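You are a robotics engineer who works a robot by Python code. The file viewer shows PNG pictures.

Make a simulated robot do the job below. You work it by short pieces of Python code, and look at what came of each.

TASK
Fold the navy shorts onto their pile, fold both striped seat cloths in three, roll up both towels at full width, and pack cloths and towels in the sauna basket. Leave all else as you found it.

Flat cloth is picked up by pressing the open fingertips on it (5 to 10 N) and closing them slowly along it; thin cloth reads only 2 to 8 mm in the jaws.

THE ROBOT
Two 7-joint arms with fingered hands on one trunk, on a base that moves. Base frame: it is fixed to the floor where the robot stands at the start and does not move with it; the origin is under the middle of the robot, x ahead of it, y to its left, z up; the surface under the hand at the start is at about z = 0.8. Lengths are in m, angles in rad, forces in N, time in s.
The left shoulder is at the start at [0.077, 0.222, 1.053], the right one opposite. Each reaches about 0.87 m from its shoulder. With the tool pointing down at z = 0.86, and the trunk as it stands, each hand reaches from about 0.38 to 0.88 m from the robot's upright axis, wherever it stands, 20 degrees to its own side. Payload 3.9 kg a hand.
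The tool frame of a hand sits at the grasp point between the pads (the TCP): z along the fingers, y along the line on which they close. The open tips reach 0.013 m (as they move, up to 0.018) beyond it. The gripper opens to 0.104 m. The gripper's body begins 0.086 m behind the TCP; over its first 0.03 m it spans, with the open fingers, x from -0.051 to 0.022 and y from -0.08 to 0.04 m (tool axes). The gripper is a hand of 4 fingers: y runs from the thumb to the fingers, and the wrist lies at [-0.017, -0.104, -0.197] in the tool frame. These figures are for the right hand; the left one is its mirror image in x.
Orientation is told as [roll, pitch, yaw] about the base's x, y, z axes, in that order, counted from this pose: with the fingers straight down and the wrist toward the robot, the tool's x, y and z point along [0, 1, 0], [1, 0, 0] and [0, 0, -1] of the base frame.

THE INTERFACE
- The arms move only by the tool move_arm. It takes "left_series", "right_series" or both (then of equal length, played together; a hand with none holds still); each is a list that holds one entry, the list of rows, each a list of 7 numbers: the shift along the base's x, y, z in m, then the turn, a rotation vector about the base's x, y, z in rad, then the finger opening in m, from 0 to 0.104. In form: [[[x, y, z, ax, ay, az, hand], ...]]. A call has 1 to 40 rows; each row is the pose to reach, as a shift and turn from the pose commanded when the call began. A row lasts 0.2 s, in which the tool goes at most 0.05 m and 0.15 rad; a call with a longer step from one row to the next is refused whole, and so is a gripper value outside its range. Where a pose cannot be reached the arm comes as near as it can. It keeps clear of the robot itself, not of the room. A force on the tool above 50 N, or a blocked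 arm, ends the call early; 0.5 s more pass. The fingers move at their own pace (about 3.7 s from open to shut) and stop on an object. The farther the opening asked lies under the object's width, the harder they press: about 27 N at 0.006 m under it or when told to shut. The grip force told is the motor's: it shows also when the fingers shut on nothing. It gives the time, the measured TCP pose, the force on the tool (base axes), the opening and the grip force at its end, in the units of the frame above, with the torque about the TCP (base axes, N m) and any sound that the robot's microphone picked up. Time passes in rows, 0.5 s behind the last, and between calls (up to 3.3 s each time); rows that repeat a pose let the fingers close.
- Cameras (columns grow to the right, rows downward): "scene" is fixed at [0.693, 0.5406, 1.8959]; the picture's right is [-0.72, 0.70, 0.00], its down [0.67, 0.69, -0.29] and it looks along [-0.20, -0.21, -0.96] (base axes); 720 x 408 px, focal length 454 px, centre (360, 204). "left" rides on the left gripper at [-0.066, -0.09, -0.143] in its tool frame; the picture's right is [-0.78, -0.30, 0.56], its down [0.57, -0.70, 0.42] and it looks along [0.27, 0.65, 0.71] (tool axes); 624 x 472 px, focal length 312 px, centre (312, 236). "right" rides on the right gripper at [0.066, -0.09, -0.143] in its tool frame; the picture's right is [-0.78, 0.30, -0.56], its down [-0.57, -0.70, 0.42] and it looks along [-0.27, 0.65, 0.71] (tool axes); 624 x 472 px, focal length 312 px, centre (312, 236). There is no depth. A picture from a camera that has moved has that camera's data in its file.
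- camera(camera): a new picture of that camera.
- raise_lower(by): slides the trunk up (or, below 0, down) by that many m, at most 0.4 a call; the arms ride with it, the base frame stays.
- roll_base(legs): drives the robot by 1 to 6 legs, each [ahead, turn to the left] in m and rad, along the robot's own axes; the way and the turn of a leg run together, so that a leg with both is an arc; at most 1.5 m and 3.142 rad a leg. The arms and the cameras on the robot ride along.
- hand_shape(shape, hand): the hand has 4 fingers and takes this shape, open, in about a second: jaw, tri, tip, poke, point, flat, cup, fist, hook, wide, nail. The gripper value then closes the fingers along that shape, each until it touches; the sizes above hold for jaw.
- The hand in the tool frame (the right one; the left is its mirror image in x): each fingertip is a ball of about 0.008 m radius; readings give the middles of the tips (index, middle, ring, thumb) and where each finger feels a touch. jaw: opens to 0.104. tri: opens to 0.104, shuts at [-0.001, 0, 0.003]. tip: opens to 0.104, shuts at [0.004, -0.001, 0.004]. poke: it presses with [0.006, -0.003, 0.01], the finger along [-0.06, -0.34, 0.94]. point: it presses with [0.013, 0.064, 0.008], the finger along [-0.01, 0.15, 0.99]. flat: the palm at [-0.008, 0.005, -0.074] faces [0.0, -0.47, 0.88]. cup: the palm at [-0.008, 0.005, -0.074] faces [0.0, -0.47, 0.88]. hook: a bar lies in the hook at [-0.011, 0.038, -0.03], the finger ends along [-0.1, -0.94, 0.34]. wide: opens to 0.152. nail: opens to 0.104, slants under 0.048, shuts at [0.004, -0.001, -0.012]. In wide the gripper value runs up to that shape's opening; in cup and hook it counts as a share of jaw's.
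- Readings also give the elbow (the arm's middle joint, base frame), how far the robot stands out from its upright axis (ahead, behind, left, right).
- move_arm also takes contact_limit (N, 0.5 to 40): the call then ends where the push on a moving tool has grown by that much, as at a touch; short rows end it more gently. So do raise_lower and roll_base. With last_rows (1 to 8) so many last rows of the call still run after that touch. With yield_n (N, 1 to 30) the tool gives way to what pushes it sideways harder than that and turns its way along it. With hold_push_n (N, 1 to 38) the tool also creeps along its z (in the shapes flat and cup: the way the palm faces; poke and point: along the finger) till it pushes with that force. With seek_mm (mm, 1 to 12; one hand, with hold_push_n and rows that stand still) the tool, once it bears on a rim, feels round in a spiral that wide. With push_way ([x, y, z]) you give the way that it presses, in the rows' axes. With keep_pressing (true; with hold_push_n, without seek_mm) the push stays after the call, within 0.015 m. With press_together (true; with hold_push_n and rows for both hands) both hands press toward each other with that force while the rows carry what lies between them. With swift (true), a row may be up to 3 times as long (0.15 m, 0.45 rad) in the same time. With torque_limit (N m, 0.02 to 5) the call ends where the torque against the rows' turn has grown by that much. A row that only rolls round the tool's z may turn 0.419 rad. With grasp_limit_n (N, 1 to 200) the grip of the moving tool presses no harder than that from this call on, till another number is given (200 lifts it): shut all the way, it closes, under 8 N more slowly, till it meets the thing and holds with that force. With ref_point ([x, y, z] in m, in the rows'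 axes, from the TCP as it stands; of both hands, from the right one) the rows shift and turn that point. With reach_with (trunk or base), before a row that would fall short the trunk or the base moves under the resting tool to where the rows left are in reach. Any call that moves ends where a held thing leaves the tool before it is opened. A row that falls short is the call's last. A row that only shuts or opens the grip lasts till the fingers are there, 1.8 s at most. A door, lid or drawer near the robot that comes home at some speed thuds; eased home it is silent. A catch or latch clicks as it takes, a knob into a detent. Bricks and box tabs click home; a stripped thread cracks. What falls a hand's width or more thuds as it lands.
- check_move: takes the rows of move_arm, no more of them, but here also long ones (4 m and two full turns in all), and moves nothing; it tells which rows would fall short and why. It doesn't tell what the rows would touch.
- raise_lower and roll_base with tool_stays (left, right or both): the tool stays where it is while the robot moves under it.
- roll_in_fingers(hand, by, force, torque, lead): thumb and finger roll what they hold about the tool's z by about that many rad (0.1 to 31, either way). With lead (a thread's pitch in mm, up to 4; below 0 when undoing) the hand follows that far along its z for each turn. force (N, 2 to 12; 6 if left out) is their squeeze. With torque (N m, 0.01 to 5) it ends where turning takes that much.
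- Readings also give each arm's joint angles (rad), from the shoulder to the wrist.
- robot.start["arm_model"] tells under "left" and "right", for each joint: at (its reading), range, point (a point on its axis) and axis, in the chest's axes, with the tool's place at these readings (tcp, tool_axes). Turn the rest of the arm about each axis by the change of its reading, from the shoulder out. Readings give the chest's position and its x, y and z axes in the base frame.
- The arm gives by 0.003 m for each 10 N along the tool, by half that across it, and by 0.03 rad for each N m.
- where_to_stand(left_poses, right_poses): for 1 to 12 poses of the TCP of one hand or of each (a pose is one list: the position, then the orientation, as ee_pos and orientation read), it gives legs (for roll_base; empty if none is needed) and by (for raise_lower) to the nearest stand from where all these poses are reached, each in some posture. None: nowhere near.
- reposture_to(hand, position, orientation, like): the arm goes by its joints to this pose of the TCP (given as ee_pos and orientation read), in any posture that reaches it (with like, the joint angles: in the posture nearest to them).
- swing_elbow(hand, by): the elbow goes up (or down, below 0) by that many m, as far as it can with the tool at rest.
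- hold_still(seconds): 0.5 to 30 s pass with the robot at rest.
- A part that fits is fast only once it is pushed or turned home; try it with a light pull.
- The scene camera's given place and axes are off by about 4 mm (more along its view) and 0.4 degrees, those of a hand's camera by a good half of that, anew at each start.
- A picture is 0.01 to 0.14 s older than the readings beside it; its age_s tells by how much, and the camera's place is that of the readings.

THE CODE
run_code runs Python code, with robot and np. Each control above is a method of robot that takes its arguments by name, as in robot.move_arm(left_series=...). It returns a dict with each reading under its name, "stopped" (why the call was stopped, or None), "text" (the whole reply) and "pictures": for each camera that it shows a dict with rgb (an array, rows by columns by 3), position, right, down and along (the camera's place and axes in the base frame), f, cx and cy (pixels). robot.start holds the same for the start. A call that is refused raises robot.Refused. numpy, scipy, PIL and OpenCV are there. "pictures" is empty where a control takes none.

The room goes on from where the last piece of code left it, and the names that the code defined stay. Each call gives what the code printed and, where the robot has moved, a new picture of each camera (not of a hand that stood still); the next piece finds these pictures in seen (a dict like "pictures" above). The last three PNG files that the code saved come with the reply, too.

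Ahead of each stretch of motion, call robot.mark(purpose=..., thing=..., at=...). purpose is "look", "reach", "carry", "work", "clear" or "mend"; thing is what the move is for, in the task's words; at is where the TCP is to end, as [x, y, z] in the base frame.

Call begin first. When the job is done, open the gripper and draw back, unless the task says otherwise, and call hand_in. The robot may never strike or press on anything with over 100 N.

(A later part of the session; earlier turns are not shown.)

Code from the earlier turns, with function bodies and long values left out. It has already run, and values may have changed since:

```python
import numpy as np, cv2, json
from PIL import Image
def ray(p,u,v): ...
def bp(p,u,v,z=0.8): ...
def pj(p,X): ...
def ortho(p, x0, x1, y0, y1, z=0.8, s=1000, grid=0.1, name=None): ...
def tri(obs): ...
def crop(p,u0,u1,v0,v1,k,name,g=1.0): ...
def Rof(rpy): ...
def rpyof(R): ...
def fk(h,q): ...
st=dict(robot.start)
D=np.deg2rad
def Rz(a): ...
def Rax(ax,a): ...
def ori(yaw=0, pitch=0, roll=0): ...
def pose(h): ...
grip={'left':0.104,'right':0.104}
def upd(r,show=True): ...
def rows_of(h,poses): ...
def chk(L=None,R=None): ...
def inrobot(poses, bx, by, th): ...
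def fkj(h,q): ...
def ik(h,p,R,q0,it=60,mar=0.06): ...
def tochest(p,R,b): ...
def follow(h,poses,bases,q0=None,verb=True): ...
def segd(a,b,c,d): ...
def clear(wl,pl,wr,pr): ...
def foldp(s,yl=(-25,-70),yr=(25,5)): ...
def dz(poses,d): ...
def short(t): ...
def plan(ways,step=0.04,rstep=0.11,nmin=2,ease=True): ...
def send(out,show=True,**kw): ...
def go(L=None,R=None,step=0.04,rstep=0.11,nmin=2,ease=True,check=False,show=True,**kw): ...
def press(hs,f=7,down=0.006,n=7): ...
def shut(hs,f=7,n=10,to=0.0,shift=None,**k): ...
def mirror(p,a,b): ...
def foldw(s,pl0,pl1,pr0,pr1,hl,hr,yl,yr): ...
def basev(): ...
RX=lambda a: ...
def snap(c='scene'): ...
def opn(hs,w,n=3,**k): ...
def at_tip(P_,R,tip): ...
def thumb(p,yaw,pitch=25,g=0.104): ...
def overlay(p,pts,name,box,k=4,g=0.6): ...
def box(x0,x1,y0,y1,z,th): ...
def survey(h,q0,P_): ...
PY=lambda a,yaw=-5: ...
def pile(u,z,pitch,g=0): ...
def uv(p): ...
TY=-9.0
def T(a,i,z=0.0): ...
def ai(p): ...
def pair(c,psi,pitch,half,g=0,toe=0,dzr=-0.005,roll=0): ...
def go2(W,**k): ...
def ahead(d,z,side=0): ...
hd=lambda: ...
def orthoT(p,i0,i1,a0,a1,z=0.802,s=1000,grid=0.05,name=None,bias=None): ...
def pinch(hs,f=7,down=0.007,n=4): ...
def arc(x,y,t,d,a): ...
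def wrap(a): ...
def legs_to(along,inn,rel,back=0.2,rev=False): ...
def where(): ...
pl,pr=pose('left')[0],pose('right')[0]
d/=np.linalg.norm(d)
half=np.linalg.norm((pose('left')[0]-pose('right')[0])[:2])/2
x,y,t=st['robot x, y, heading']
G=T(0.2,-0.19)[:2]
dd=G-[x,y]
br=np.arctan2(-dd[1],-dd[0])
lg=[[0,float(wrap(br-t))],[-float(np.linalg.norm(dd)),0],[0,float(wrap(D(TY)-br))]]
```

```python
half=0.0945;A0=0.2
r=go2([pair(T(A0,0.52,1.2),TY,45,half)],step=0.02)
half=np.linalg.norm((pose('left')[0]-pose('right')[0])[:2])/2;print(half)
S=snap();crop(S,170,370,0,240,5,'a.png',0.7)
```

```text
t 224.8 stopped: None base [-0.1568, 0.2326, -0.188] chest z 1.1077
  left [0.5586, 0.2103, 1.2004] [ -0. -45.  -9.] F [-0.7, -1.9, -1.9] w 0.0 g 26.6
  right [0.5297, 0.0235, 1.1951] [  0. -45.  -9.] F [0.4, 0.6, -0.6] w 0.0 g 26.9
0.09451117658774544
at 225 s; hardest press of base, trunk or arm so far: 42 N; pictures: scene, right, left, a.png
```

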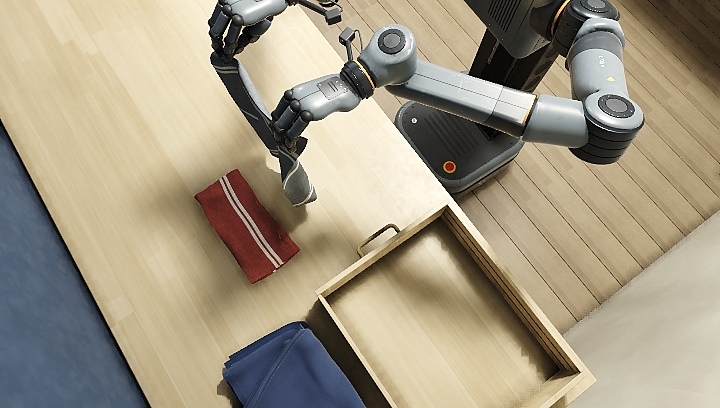

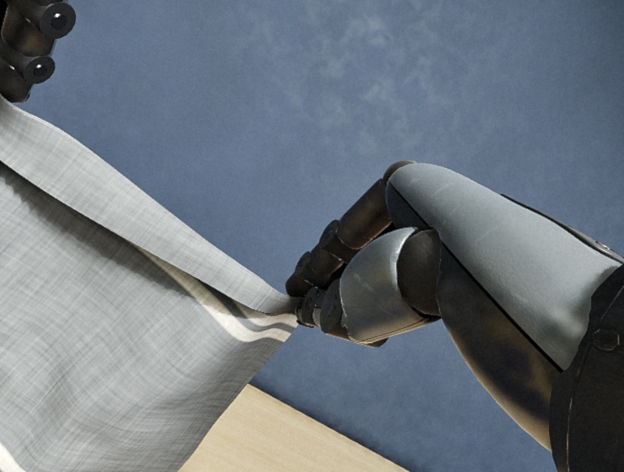

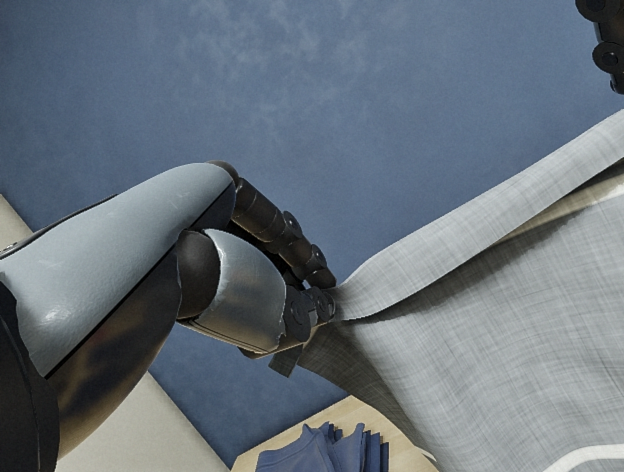

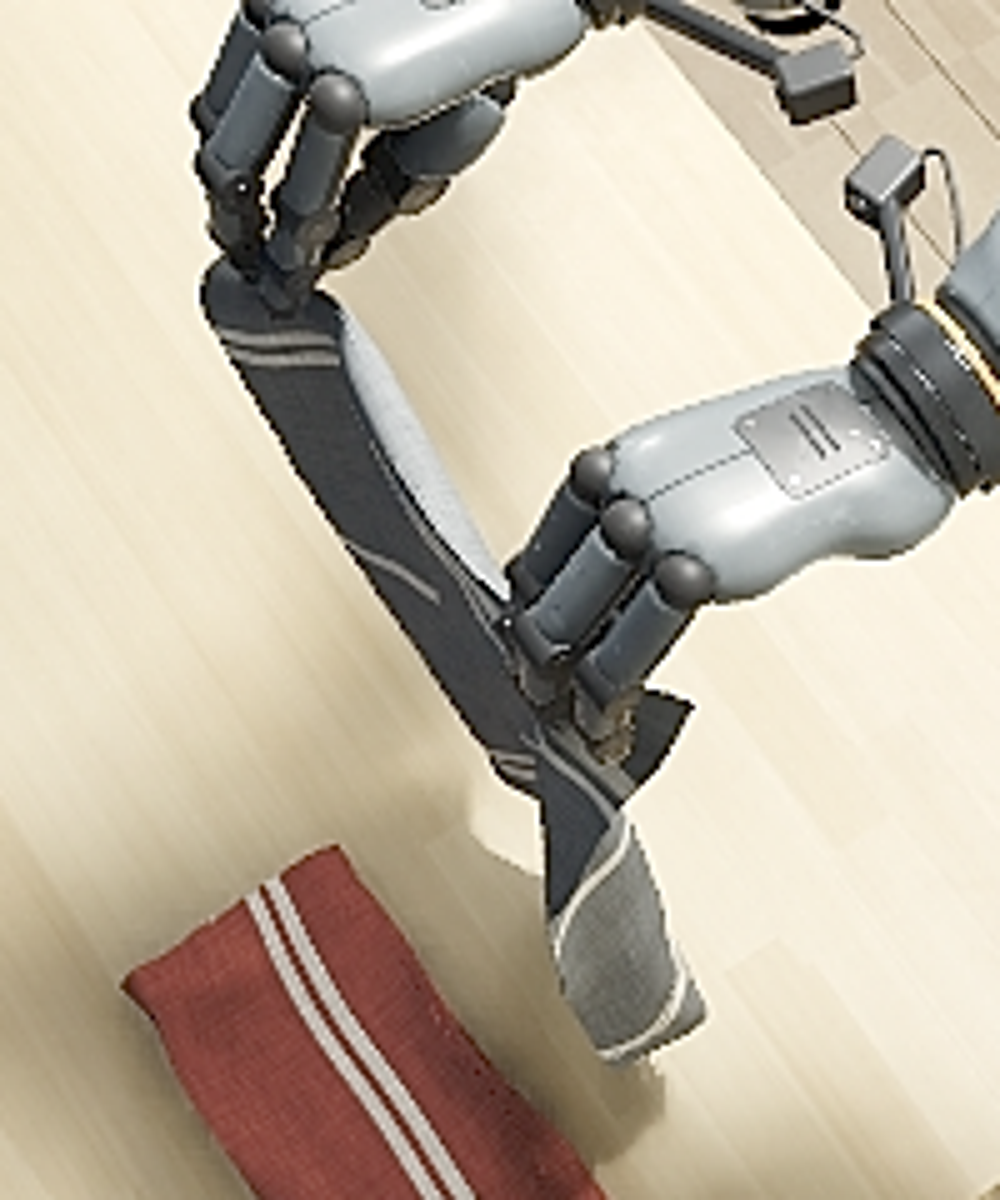

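```python
half=0.095
robot.mark(purpose='carry',thing='grey striped seat cloth',at=list(T(A0+half,0.25,0.88)))
r=go2([pair(T(A0,0.535,1.15),TY,43,half),pair(T(A0,0.515,1.11),TY,38,half),pair(T(A0,0.44,1.05),TY,24,half),pair(T(A0,0.34,0.965),TY,3,half),pair(T(A0,0.255,0.89),TY,-12,half)],step=0.025,check=True)
where()
S=snap();orthoT(S,0.15,0.7,-0.05,0.55,s=1600,name='o.png');
```

```text
t 230.7 stopped: None base [-0.1567, 0.2326, -0.188] chest z 1.1078
  left [0.2991, 0.251, 0.8903] [-0. 12. -9.] F [-0.6, -1.1, 0.5] w 0.0 g 27.4
  right [0.2685, 0.0639, 0.885] [-0. 12. -9.] F [0.5, 1.6, -0.5] w 0.0 g 26.8
base [ 0.205 -0.191] rel -1.8 chest 1.1078 elbows [0.644 0.087 1.162] [-0.233  0.08   1.187]
at 231 s; hardest press of base, trunk or arm so far: 42 N; pictures: scene, right, left, o.png
```

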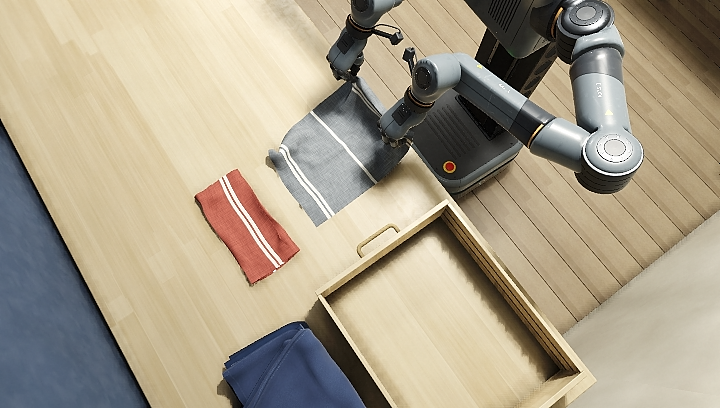

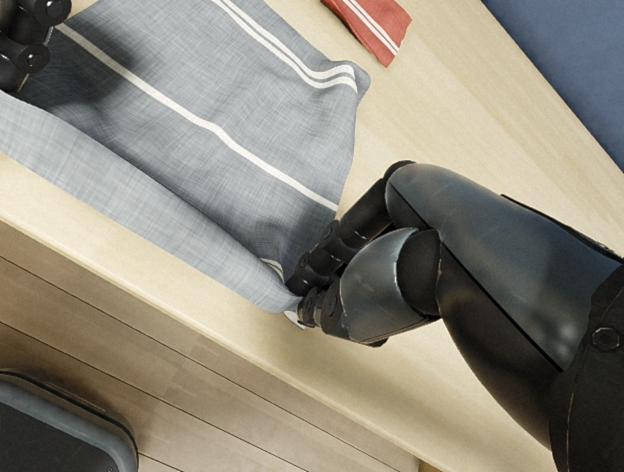

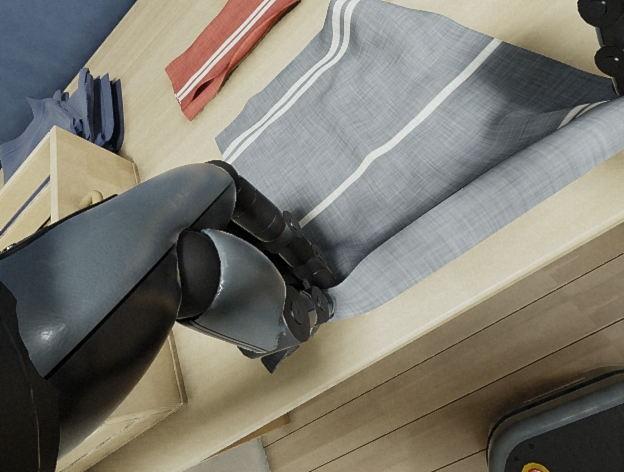

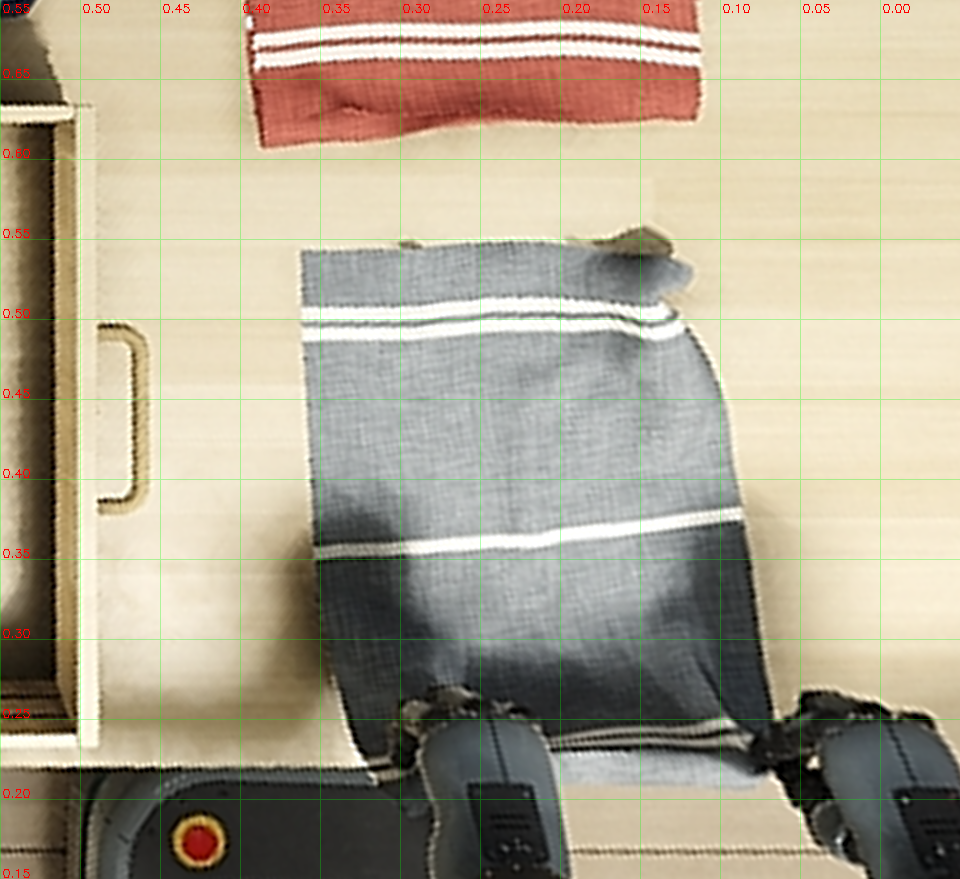

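```python
robot.mark(purpose='work',thing='grey striped seat cloth',at=list(T(0.307,0.389,0.835)))
ps=TY+5
r=go2([pair(T(0.205,0.305,0.893),TY+2,-30,half),pair(T(0.209,0.362,0.877),TY+4,-47,half),pair(T(0.212,0.397,0.835),ps,-55,half)],step=0.02,check=True)
if r and not r['stopped']:
    S=snap();orthoT(S,0.15,0.7,-0.05,0.55,s=1600,name='o1.png');
    robot.mark(purpose='clear',thing='grey striped seat cloth',at=list(T(0.307,0.4,0.9)))
    opn(['left','right'],0.026)
    r=go2([pair(T(0.213,0.415,0.86),ps,-36,half,0.03),pair(T(0.214,0.41,0.9),ps,0,half+0.02,0.03)],step=0.02,check=True)
    S=snap();orthoT(S,0.15,0.7,-0.05,0.55,s=1600,name='o.png');
```

```text
t 234.6 stopped: None base [-0.1568, 0.2326, -0.188] chest z 1.1072
  left [0.4316, 0.2426, 0.8342] [ 0. 55. -4.] F [0.2, -0.9, 1.7] w 0.0 g 27.1
  right [0.4185, 0.053, 0.83] [ 0. 55. -4.] F [0.6, 2.0, -0.3] w 0.0 g 26.9
t 239.2 stopped: None base [-0.1568, 0.2326, -0.188] chest z 1.1075
  left [0.4468, 0.2616, 0.8977] [-0.  0. -4.] F [0.0, -0.2, 0.1] w 0.0311 g 0.0
  right [0.4304, 0.0331, 0.8927] [ 0.  0. -4.] F [0.6, 0.0, -1.3] w 0.03 g 0.1
at 239 s; hardest press of base, trunk or arm so far: 42 N; pictures: scene, right, left, o1.png, o.png
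```

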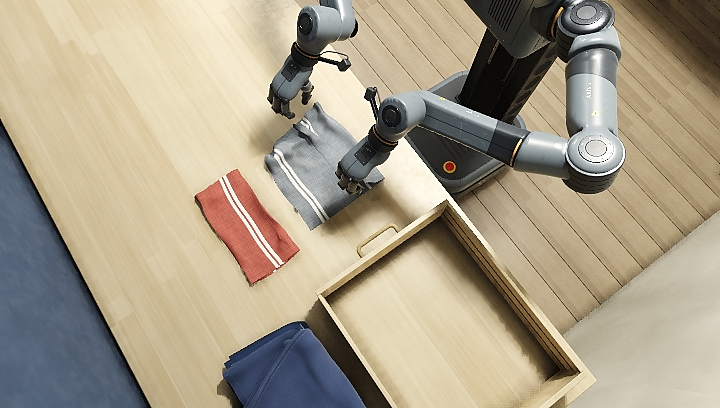

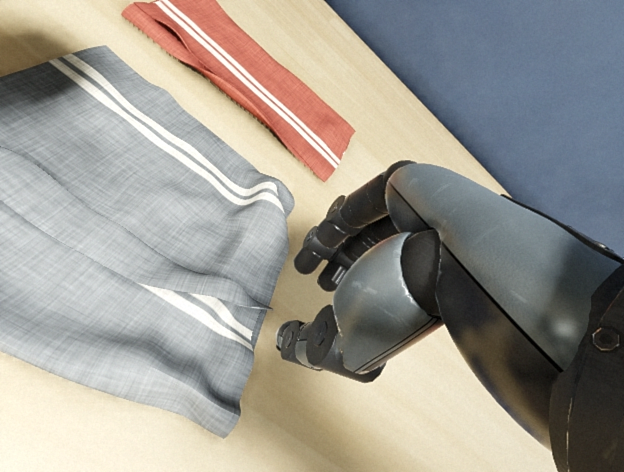

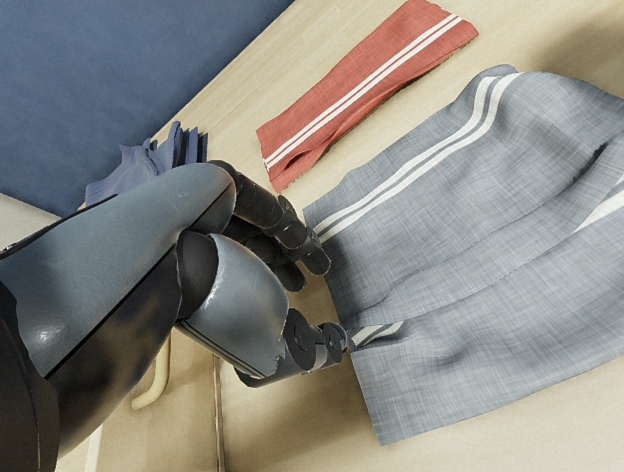

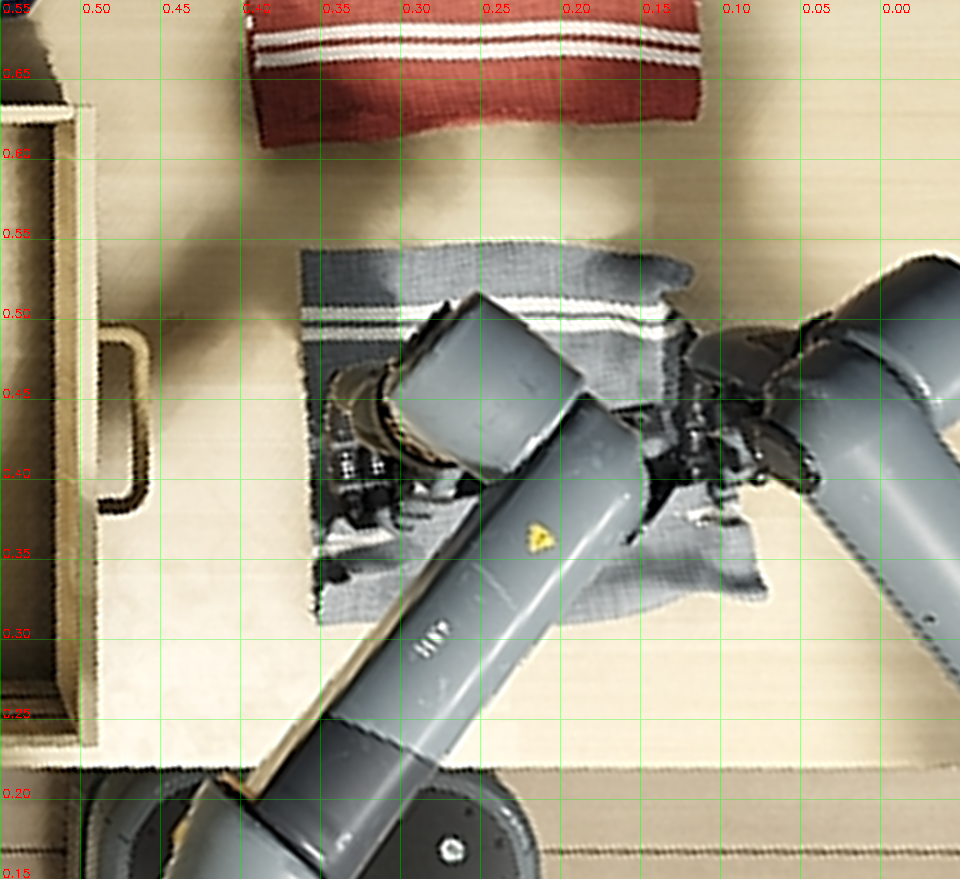

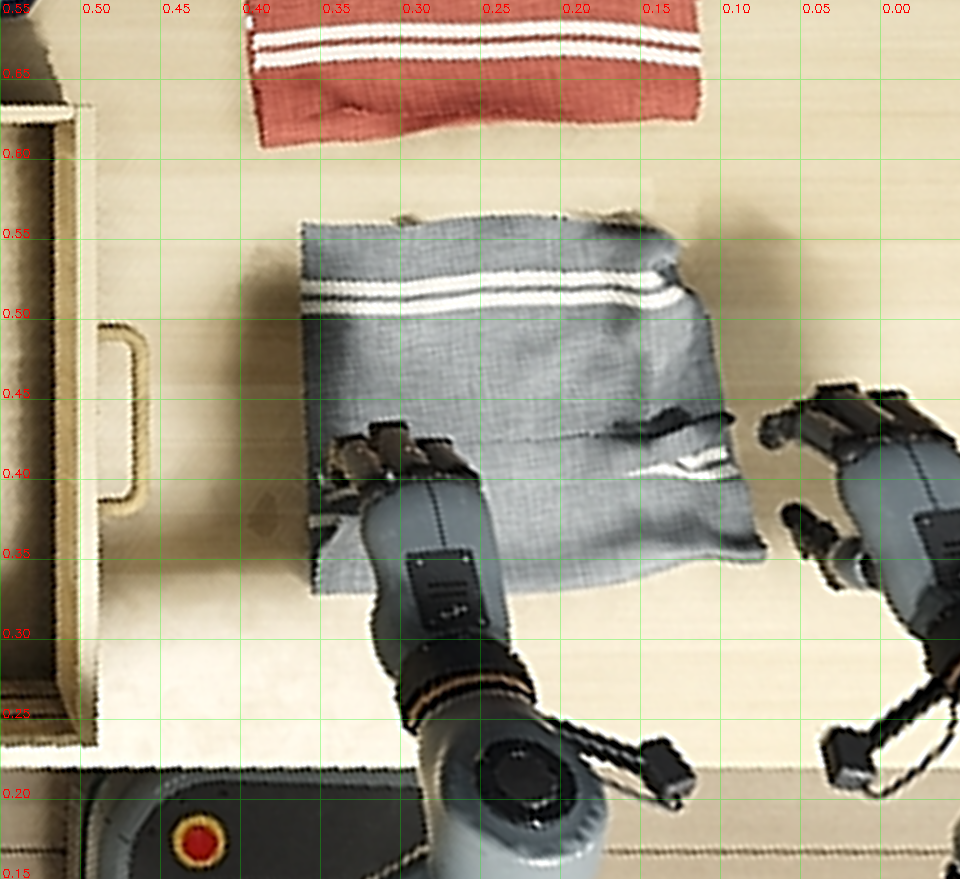

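```python
Rr,Ll=seen['right'],seen['left']
a=orthoT(Ll,0.3,0.6,0.04,0.4,z=0.805,s=2000,grid=0.02);b_=orthoT(Rr,0.3,0.6,0.04,0.4,z=0.805,s=2000,grid=0.02)
Image.fromarray(np.hstack([a,b_])).save('a.png')
im1=Image.fromarray(Rr['rgb'][140:350,170:320]).resize((600,840),Image.BICUBIC)
im2=Image.fromarray(seen['scene']['rgb'][95:179,255:339]).resize((840,840),Image.BICUBIC)
Image.fromarray(np.hstack([np.array(im1),np.array(im2)])).save('b.png')
```

```text
at 239 s; hardest press of base, trunk or arm so far: 42 N; pictures: a.png, b.png
```

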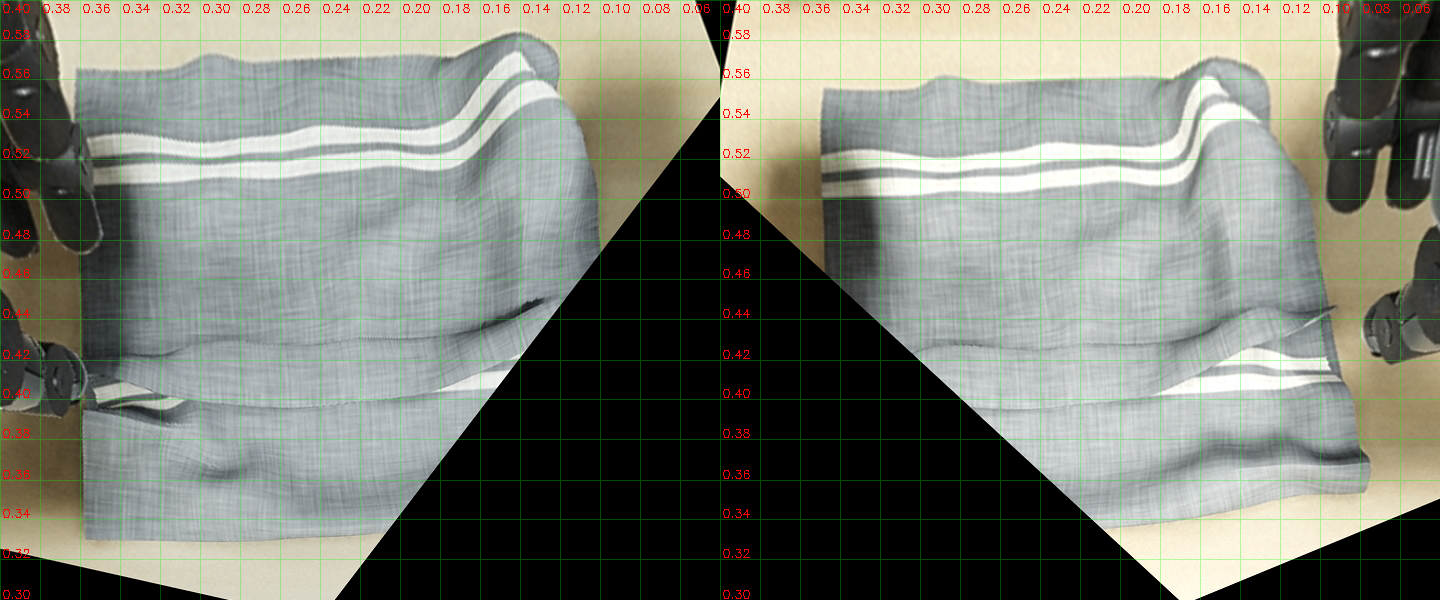

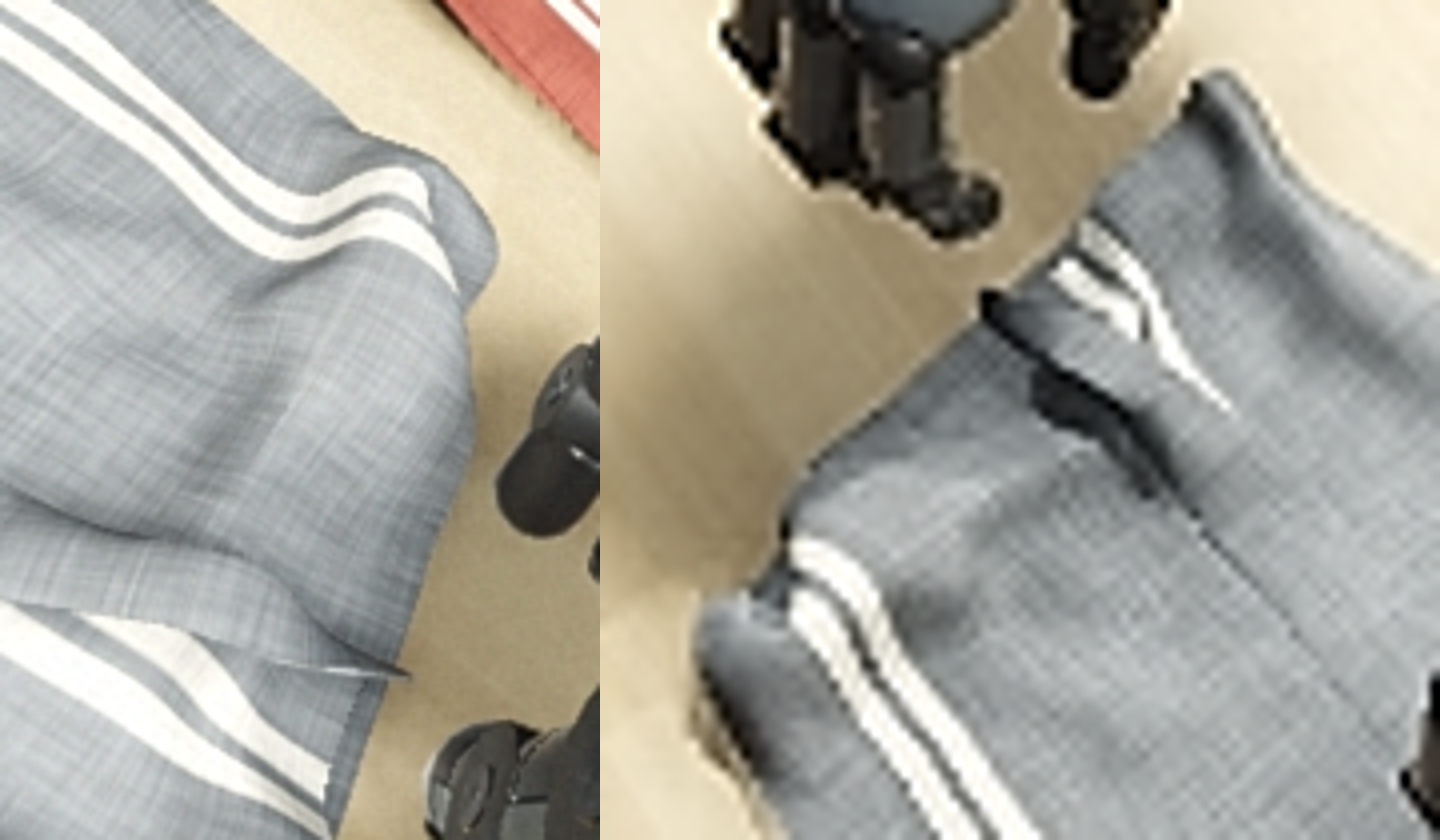

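```python
def spread(hs,w1,anchor,f=3,n=8):
    # open the hand while one side (thumb or fingers) stays put
    kw={}
    for h in hs:
        y=pose(h)[1][:,1].copy();y[2]=0;y/=np.linalg.norm(y);w0=grip[h]
        d=y*(w1-w0)/2*(1 if anchor=='thumb' else -1)
        rows=[[*map(float,d*(i+1)/n),0,0,0,w0+(w1-w0)*(i+1)/n] for i in range(n)];rows+=[rows[-1]]*2
        kw[h+'_series']=[rows]
    r=upd(robot.move_arm(**kw,hold_push_n=f))
    for h in hs:grip[h]=w1
    return r
robot.mark(purpose='mend',thing='grey striped seat cloth',at=list(T(0.305,0.378,0.82)))
r=go(L=[(T(0.305,0.378,0.85),ori(TY-6),0.032),(T(0.305,0.378,0.829),ori(TY-6),0.032)],
     R=[(T(0.135,0.388,0.846),ori(TY+12),0.032),(T(0.135,0.388,0.822),ori(TY+12),0.032)],step=0.025,check=True)
if r:
    press(['left','right'],f=3,down=0.005,n=6)
    spread(['left','right'],0.102,'thumb')
    pl,pr=pose('left')[0],pose('right')[0]
    robot.mark(purpose='reach',thing='grey striped seat cloth',at=list(T(0.34,0.5,0.87)))
    r=go(L=[(pl+[0.003,0,0.03],None,0.102),(T(0.338,0.49,0.875),ori(TY-6),0.034)],R=[(pr+[0.003,0,0.03],None,0.102),(T(0.15,0.49,0.885),ori(TY+12),0.034)],step=0.025,check=True)
    S=snap();orthoT(S,0.25,0.7,0.0,0.5,s=1800,name='o.png');
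```

```text
t 241.2 stopped: None base [-0.1568, 0.2326, -0.188] chest z 1.1072
  left [0.4214, 0.243, 0.8288] [  0.   0. -15.] F [-0.2, 0.0, 0.3] w 0.0319 g 0.0
  right [0.4053, 0.073, 0.8214] [-0.  0.  3.] F [0.2, 0.4, -0.6] w 0.0315 g 0.1
t 242.6 stopped: None base [-0.1568, 0.2326, -0.188] chest z 1.1073
  left [0.4207, 0.2426, 0.8203] [  0.  -0. -15.] F [-0.3, 0.0, 0.9] w 0.0328 g 0.1
  right [0.4062, 0.0729, 0.8125] [-0.  0.  3.] F [0.1, -0.5, 3.4] w 0.0317 g 0.0
t 245.2 stopped: None base [-0.1567, 0.2326, -0.188] chest z 1.1073
  left [0.4551, 0.2339, 0.8182] [  0.  -0. -15.] F [0.5, -0.1, 2.2] w 0.1014 g 0.1
  right [0.4416, 0.0747, 0.8116] [-0. -0.  3.] F [1.5, 0.3, 3.3] w 0.1006 g 0.1
t 248.1 stopped: None base [-0.1567, 0.2326, -0.188] chest z 1.1069
  left [0.5376, 0.2573, 0.8728] [ -0.   0. -15.] F [-0.3, -0.2, -0.1] w 0.0315 g 0.0
  right [0.5065, 0.0714, 0.8828] [-0.  0.  3.] F [0.9, 0.0, -0.2] w 0.0323 g 0.1
at 248 s; hardest press of base, trunk or arm so far: 42 N; pictures: scene, right, left, o.png
```

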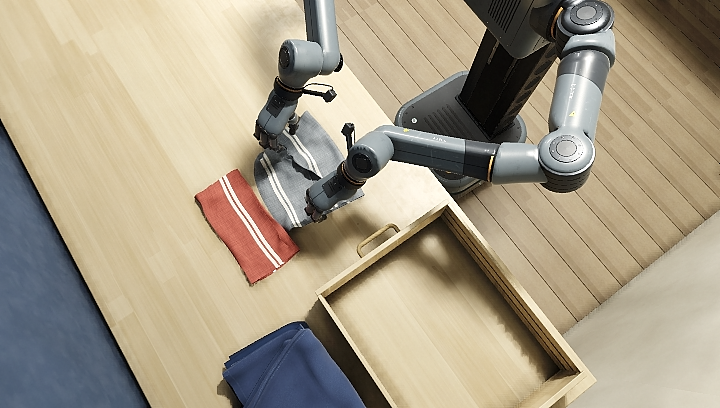

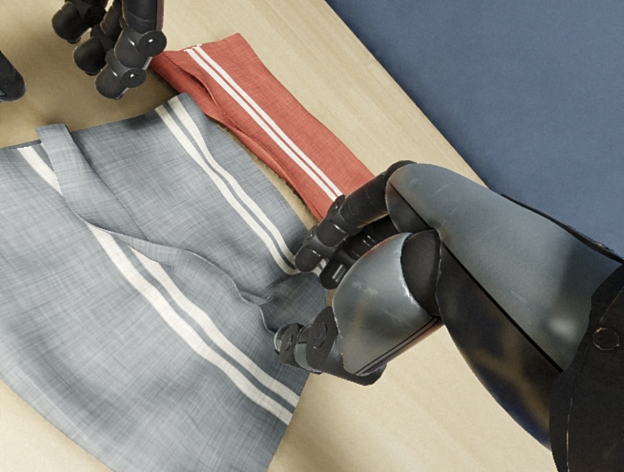

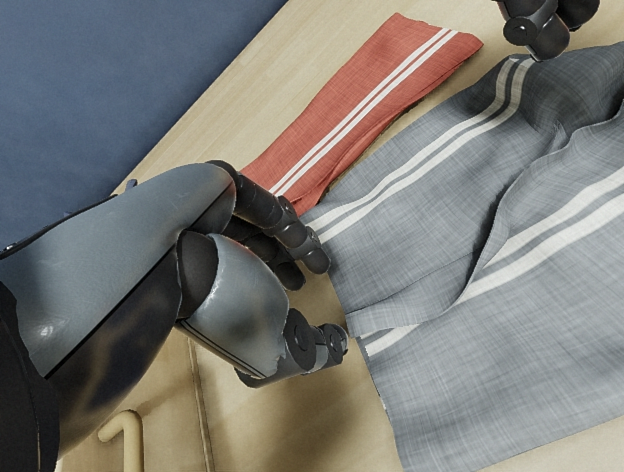

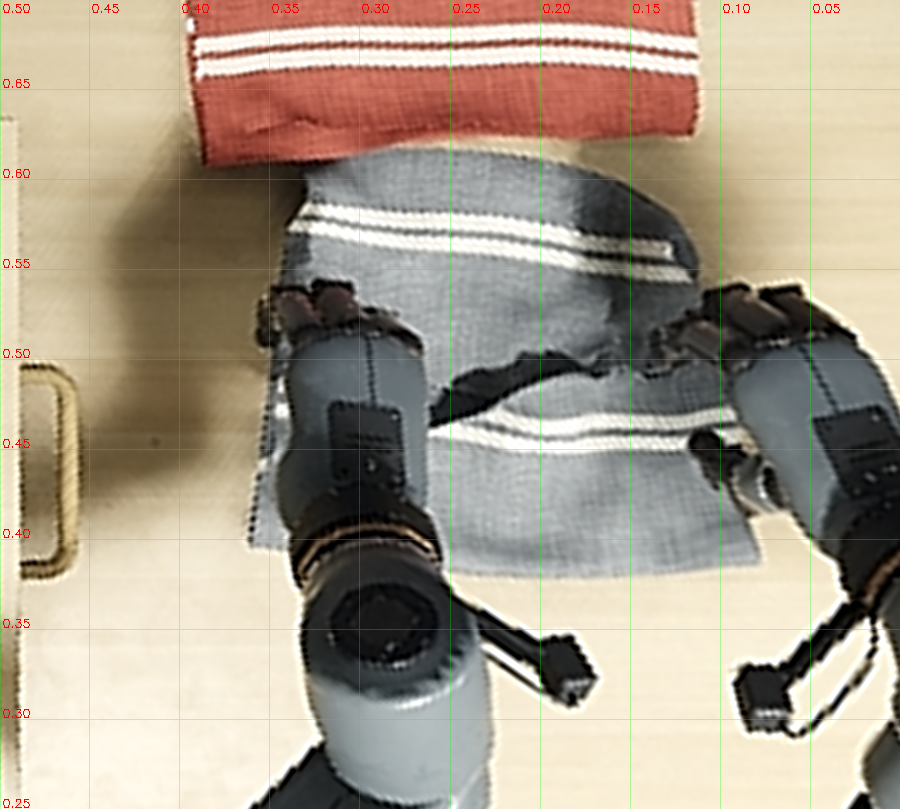

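```python
Rr,Ll=seen['right'],seen['left']
a=orthoT(Ll,0.36,0.68,0.04,0.4,z=0.805,s=2000,grid=0.02);b_=orthoT(Rr,0.36,0.68,0.04,0.4,z=0.805,s=2000,grid=0.02)
Image.fromarray(np.hstack([a,b_])).save('a.png')
```

```text
at 248 s; hardest press of base, trunk or arm so far: 42 N; pictures: a.png
```

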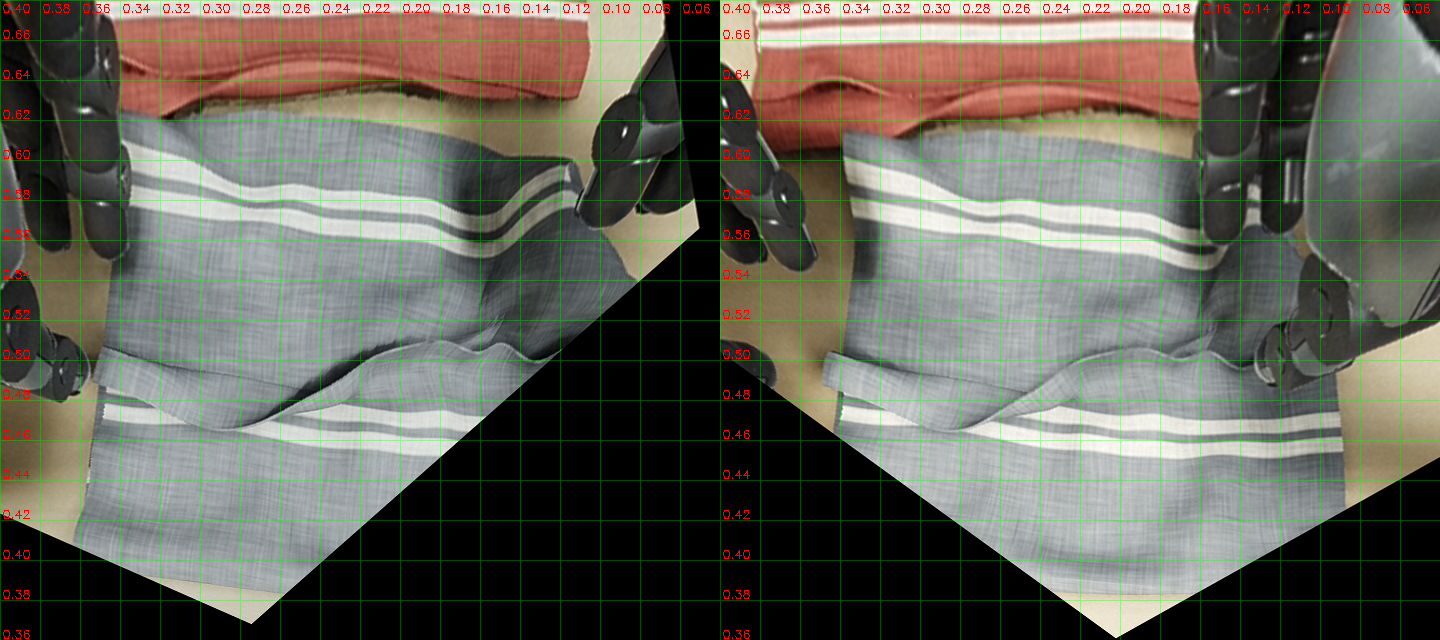

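```python
robot.mark(purpose='mend',thing='grey striped seat cloth',at=list(T(0.3,0.438,0.82)))
r=go(L=[(T(0.303,0.44,0.85),ori(TY-6,2.5),0.032),(T(0.3,0.438,0.826),ori(TY-6,2.5),0.032)],
     R=[(T(0.132,0.435,0.846),ori(TY+8,4),0.032),(T(0.132,0.432,0.82),ori(TY+8,4),0.032)],step=0.025,check=True)
if r:
    press(['left','right'],f=4,down=0.005,n=6)
    spread(['left','right'],0.1,'fingers',f=4)
    pl,pr=pose('left')[0],pose('right')[0]
    robot.mark(purpose='reach',thing='grey striped seat cloth',at=list(T(0.33,0.45,0.88)))
    r=go(L=[(pl+[0.0,0,0.03],None,0.1),(T(0.33,0.45,0.885),ori(TY-6),0.034)],R=[(pr+[0.0,0,0.03],None,0.1),(T(0.13,0.44,0.89),ori(TY+8),0.034)],step=0.025,check=True)
    S=snap();orthoT(S,0.25,0.7,0.0,0.5,s=1800,name='o.png');
```

```text
t 250.3 stopped: None base [-0.1568, 0.2326, -0.188] chest z 1.1113
  left [0.4792, 0.2283, 0.8274] [  0.  -2. -15.] F [-0.3, -0.2, 0.2] w 0.0307 g 0.0
  right [0.4475, 0.0632, 0.8206] [ 0. -4. -1.] F [0.2, 0.2, -0.2] w 0.0321 g 0.0
t 251.8 stopped: None base [-0.1567, 0.2326, -0.188] chest z 1.1111
  left [0.4793, 0.2279, 0.819] [  0.  -2. -15.] F [-0.1, -0.2, 3.3] w 0.0311 g 0.0
  right [0.4482, 0.063, 0.8141] [ 0. -4. -1.] F [0.4, -0.2, 4.9] w 0.0332 g 0.2
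t 254.2 stopped: None base [-0.1568, 0.2326, -0.188] chest z 1.1112
  left [0.4462, 0.2371, 0.8158] [  0.  -2. -15.] F [-0.4, -0.1, 1.8] w 0.0939 g 0.0
  right [0.4131, 0.0634, 0.8119] [ 0. -4. -1.] F [-0.6, 0.0, 4.3] w 0.0926 g 0.1
t 256.9 stopped: None base [-0.1568, 0.2326, -0.188] chest z 1.1114
  left [0.4961, 0.2563, 0.8827] [  0.  -0. -15.] F [-0.1, -0.4, 0.2] w 0.0328 g 0.0
  right [0.4554, 0.0594, 0.8869] [-0. -0. -1.] F [0.6, 0.1, -0.6] w 0.0336 g 0.1
at 257 s; hardest press of base, trunk or arm so far: 42 N; pictures: scene, right, left, o.png
```

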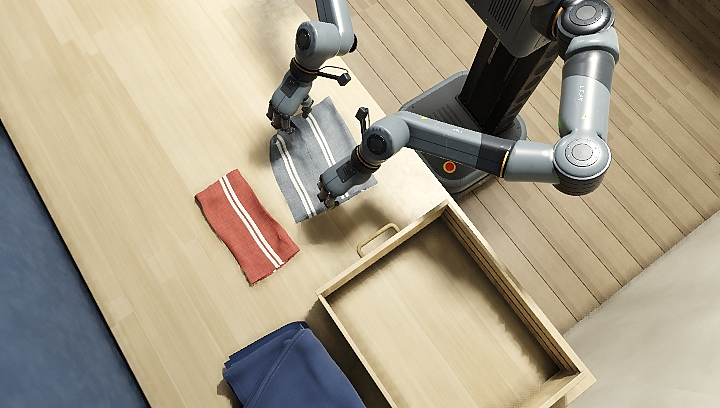

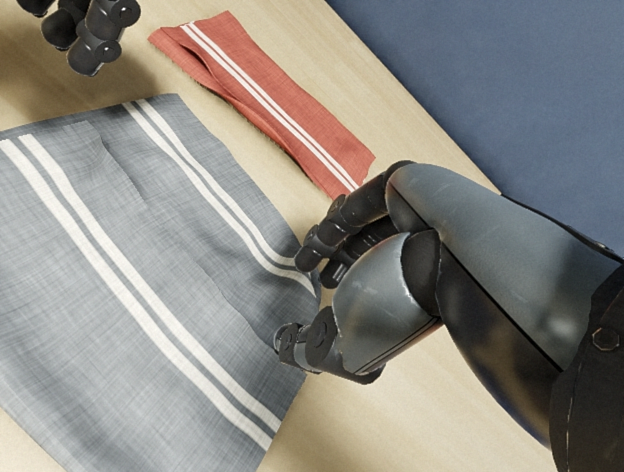

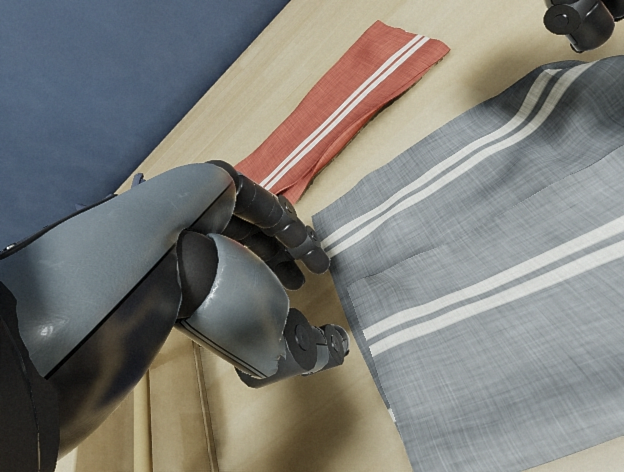

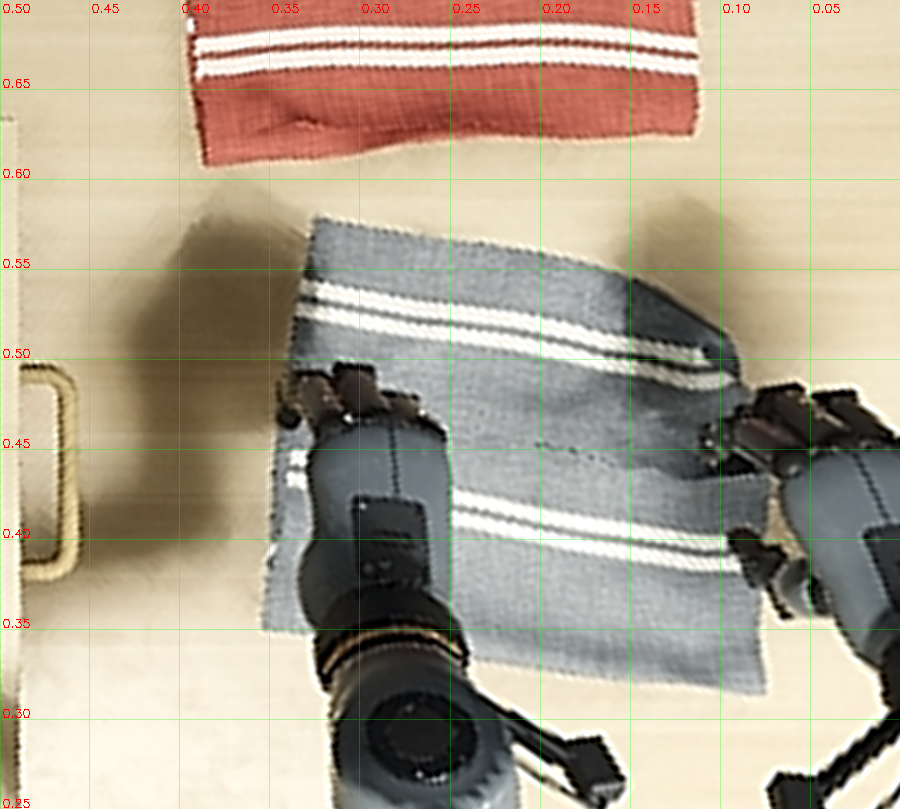

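```python
Rr,Ll=seen['right'],seen['left']
a=orthoT(Ll,0.3,0.62,0.02,0.38,z=0.805,s=2000,grid=0.02);b_=orthoT(Rr,0.3,0.62,0.02,0.38,z=0.805,s=2000,grid=0.02)
Image.fromarray(np.hstack([a,b_])).save('a.png')
t=tri([(Ll,556,70),(seen['scene'],275.5,138)]);print(ai(t[0]),t)
```

```text
[0.124 0.496 0.844] (array([0.5087, 0.0451, 0.8442]), [array([ 8.7, -7.9]), array([0.6, 2.1])])
at 257 s; hardest press of base, trunk or arm so far: 42 N; pictures: a.png
```

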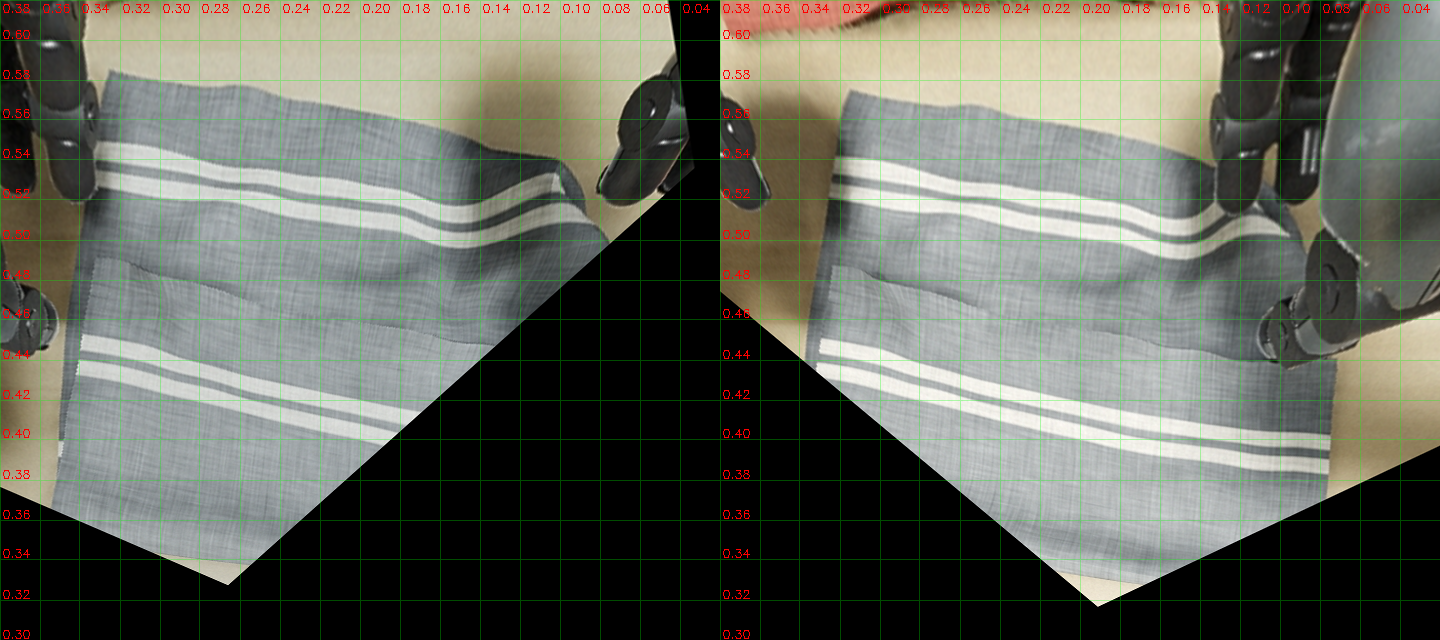

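```python
robot.mark(purpose='reach',thing='grey striped seat cloth',at=list(T(0.308,0.548,0.817)))
yl,yr=TY-13,TY-1
r=go(L=[(T(0.31,0.54,0.865),ori(yl),0.034),(T(0.308,0.548,0.829),ori(yl),0.034)],
     R=[(T(0.138,0.497,0.868),ori(yr),0.034),(T(0.139,0.5,0.824),ori(yr),0.034)],step=0.025,check=True)
ps=TY-7
if r:
    print(pinch(['left','right']))
    robot.mark(purpose='work',thing='grey striped seat cloth',at=list(T(0.323,0.422,0.835)))
    r=go(L=[(T(0.31,0.53,0.848),PY(8,ps)@ori(yl),0),(T(0.314,0.485,0.868),PY(20,ps)@ori(yl),0)],
         R=[(T(0.14,0.49,0.835),PY(8,ps)@ori(yr),0),(T(0.143,0.46,0.85),PY(20,ps)@ori(yr),0)],step=0.015,check=True)
    where()
```

```text
t 259.4 stopped: None base [-0.1567, 0.2326, -0.188] chest z 1.1087
  left [0.5896, 0.2187, 0.8292] [  0.   0. -22.] F [-0.3, -0.2, 0.1] w 0.033 g 0.1
  right [0.5164, 0.0599, 0.8246] [  0.   0. -10.] F [0.5, 0.1, 0.3] w 0.034 g 0.1
t 260.9 stopped: None base [-0.1567, 0.2326, -0.188] chest z 1.1086
  left [0.59, 0.2189, 0.8194] [ -0.  -0. -22.] F [0.8, 0.8, 6.7] w 0.0336 g 0.1
  right [0.5161, 0.06, 0.8126] [  0.  -0. -10.] F [0.4, -0.6, 6.7] w 0.0349 g 0.0
t 263.4 stopped: None base [-0.1567, 0.2326, -0.188] chest z 1.1086
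  left [0.5898, 0.2184, 0.8183] [ -0.  -0. -22.] F [0.5, 0.0, 8.7] w 0.0057 g 26.7
  right [0.5171, 0.0603, 0.8116] [  0.  -1. -10.] F [1.7, -0.7, 7.4] w 0.0057 g 26.9
True
t 265.4 stopped: None base [-0.1567, 0.2326, -0.188] chest z 1.1069
  left [0.5287, 0.2353, 0.8628] [  2. -19. -22.] F [0.1, -0.6, -1.1] w 0.0036 g 27.7
  right [0.4754, 0.0689, 0.8439] [ -2. -19. -10.] F [0.6, 0.1, -0.3] w 0.0057 g 27.5
base [ 0.205 -0.191] rel -1.8 chest 1.1069 elbows [0.624 0.11  1.087] [-0.158  0.148  1.113]
at 266 s; hardest press of base, trunk or arm so far: 42 N; pictures: scene, right, left
```

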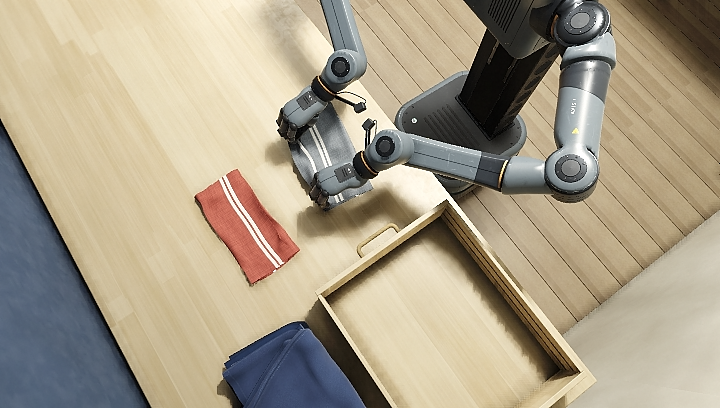

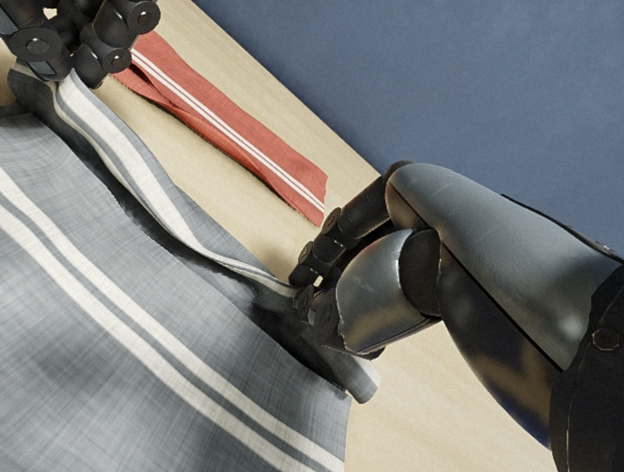

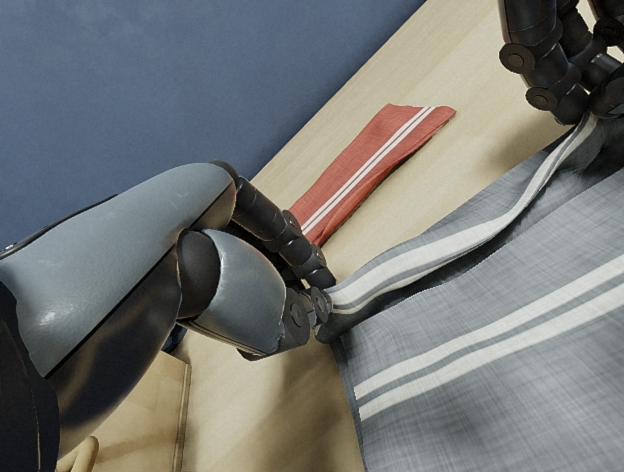

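```python
S=seen['scene'];orthoT(S,0.25,0.7,0.0,0.5,s=1800,name='o.png')
RIM=[T(0.503,0.27,0.915),T(0.508,0.63,0.915),T(0.955,0.63,0.915),T(0.951,0.27,0.915)]
def segd(a,b,c,d,n=25):
    t=np.linspace(0,1,n)[:,None];A=a+(b-a)*t;B=c+(d-c)*t
    return np.linalg.norm(A[:,None]-B[None],axis=2).min()
def rimclr(h,poses,b=None,q0=None):
    o=follow(h,poses,basev() if b is None else b,q0,verb=False);res=[]
    for q,e,w in o:
        res.append((round(e,3),round(min(segd(w[3],w[5],RIM[i],RIM[(i+1)%4]) for i in range(4)),3),ai(w[3]).round(2).tolist()))
    return res
print(rimclr('left',[(pose('left')[0],pose('left')[1],0)]))
for y,p in((yl,20),(TY-5,20),(TY-5,12),(TY-2,25)):
    print(y,p,rimclr('left',[(T(0.322,0.44,0.832),PY(p,ps)@ori(y),0),(T(0.33,0.37,0.82),PY(-8,ps)@ori(y),0)]))
```

```text
[(np.float64(0.0), np.float64(0.135), [0.62, 0.11, 1.08])]
-22.0 20 [(np.float64(0.0), np.float64(0.117), [0.64, 0.09, 1.07]), (np.float64(0.0), np.float64(0.155), [0.64, 0.1, 1.12])]
-14.0 20 [(np.float64(0.0), np.float64(0.121), [0.64, 0.09, 1.06]), (np.float64(0.0), np.float64(0.157), [0.64, 0.1, 1.11])]
-14.0 12 [(np.float64(0.0), np.float64(0.133), [0.63, 0.1, 1.08]), (np.float64(0.0), np.float64(0.158), [0.64, 0.1, 1.11])]
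-11.0 25 [(np.float64(0.0), np.float64(0.116), [0.64, 0.09, 1.05]), (np.float64(0.0), np.float64(0.156), [0.63, 0.1, 1.1])]
at 266 s; hardest press of base, trunk or arm so far: 42 N; pictures: o.png
```

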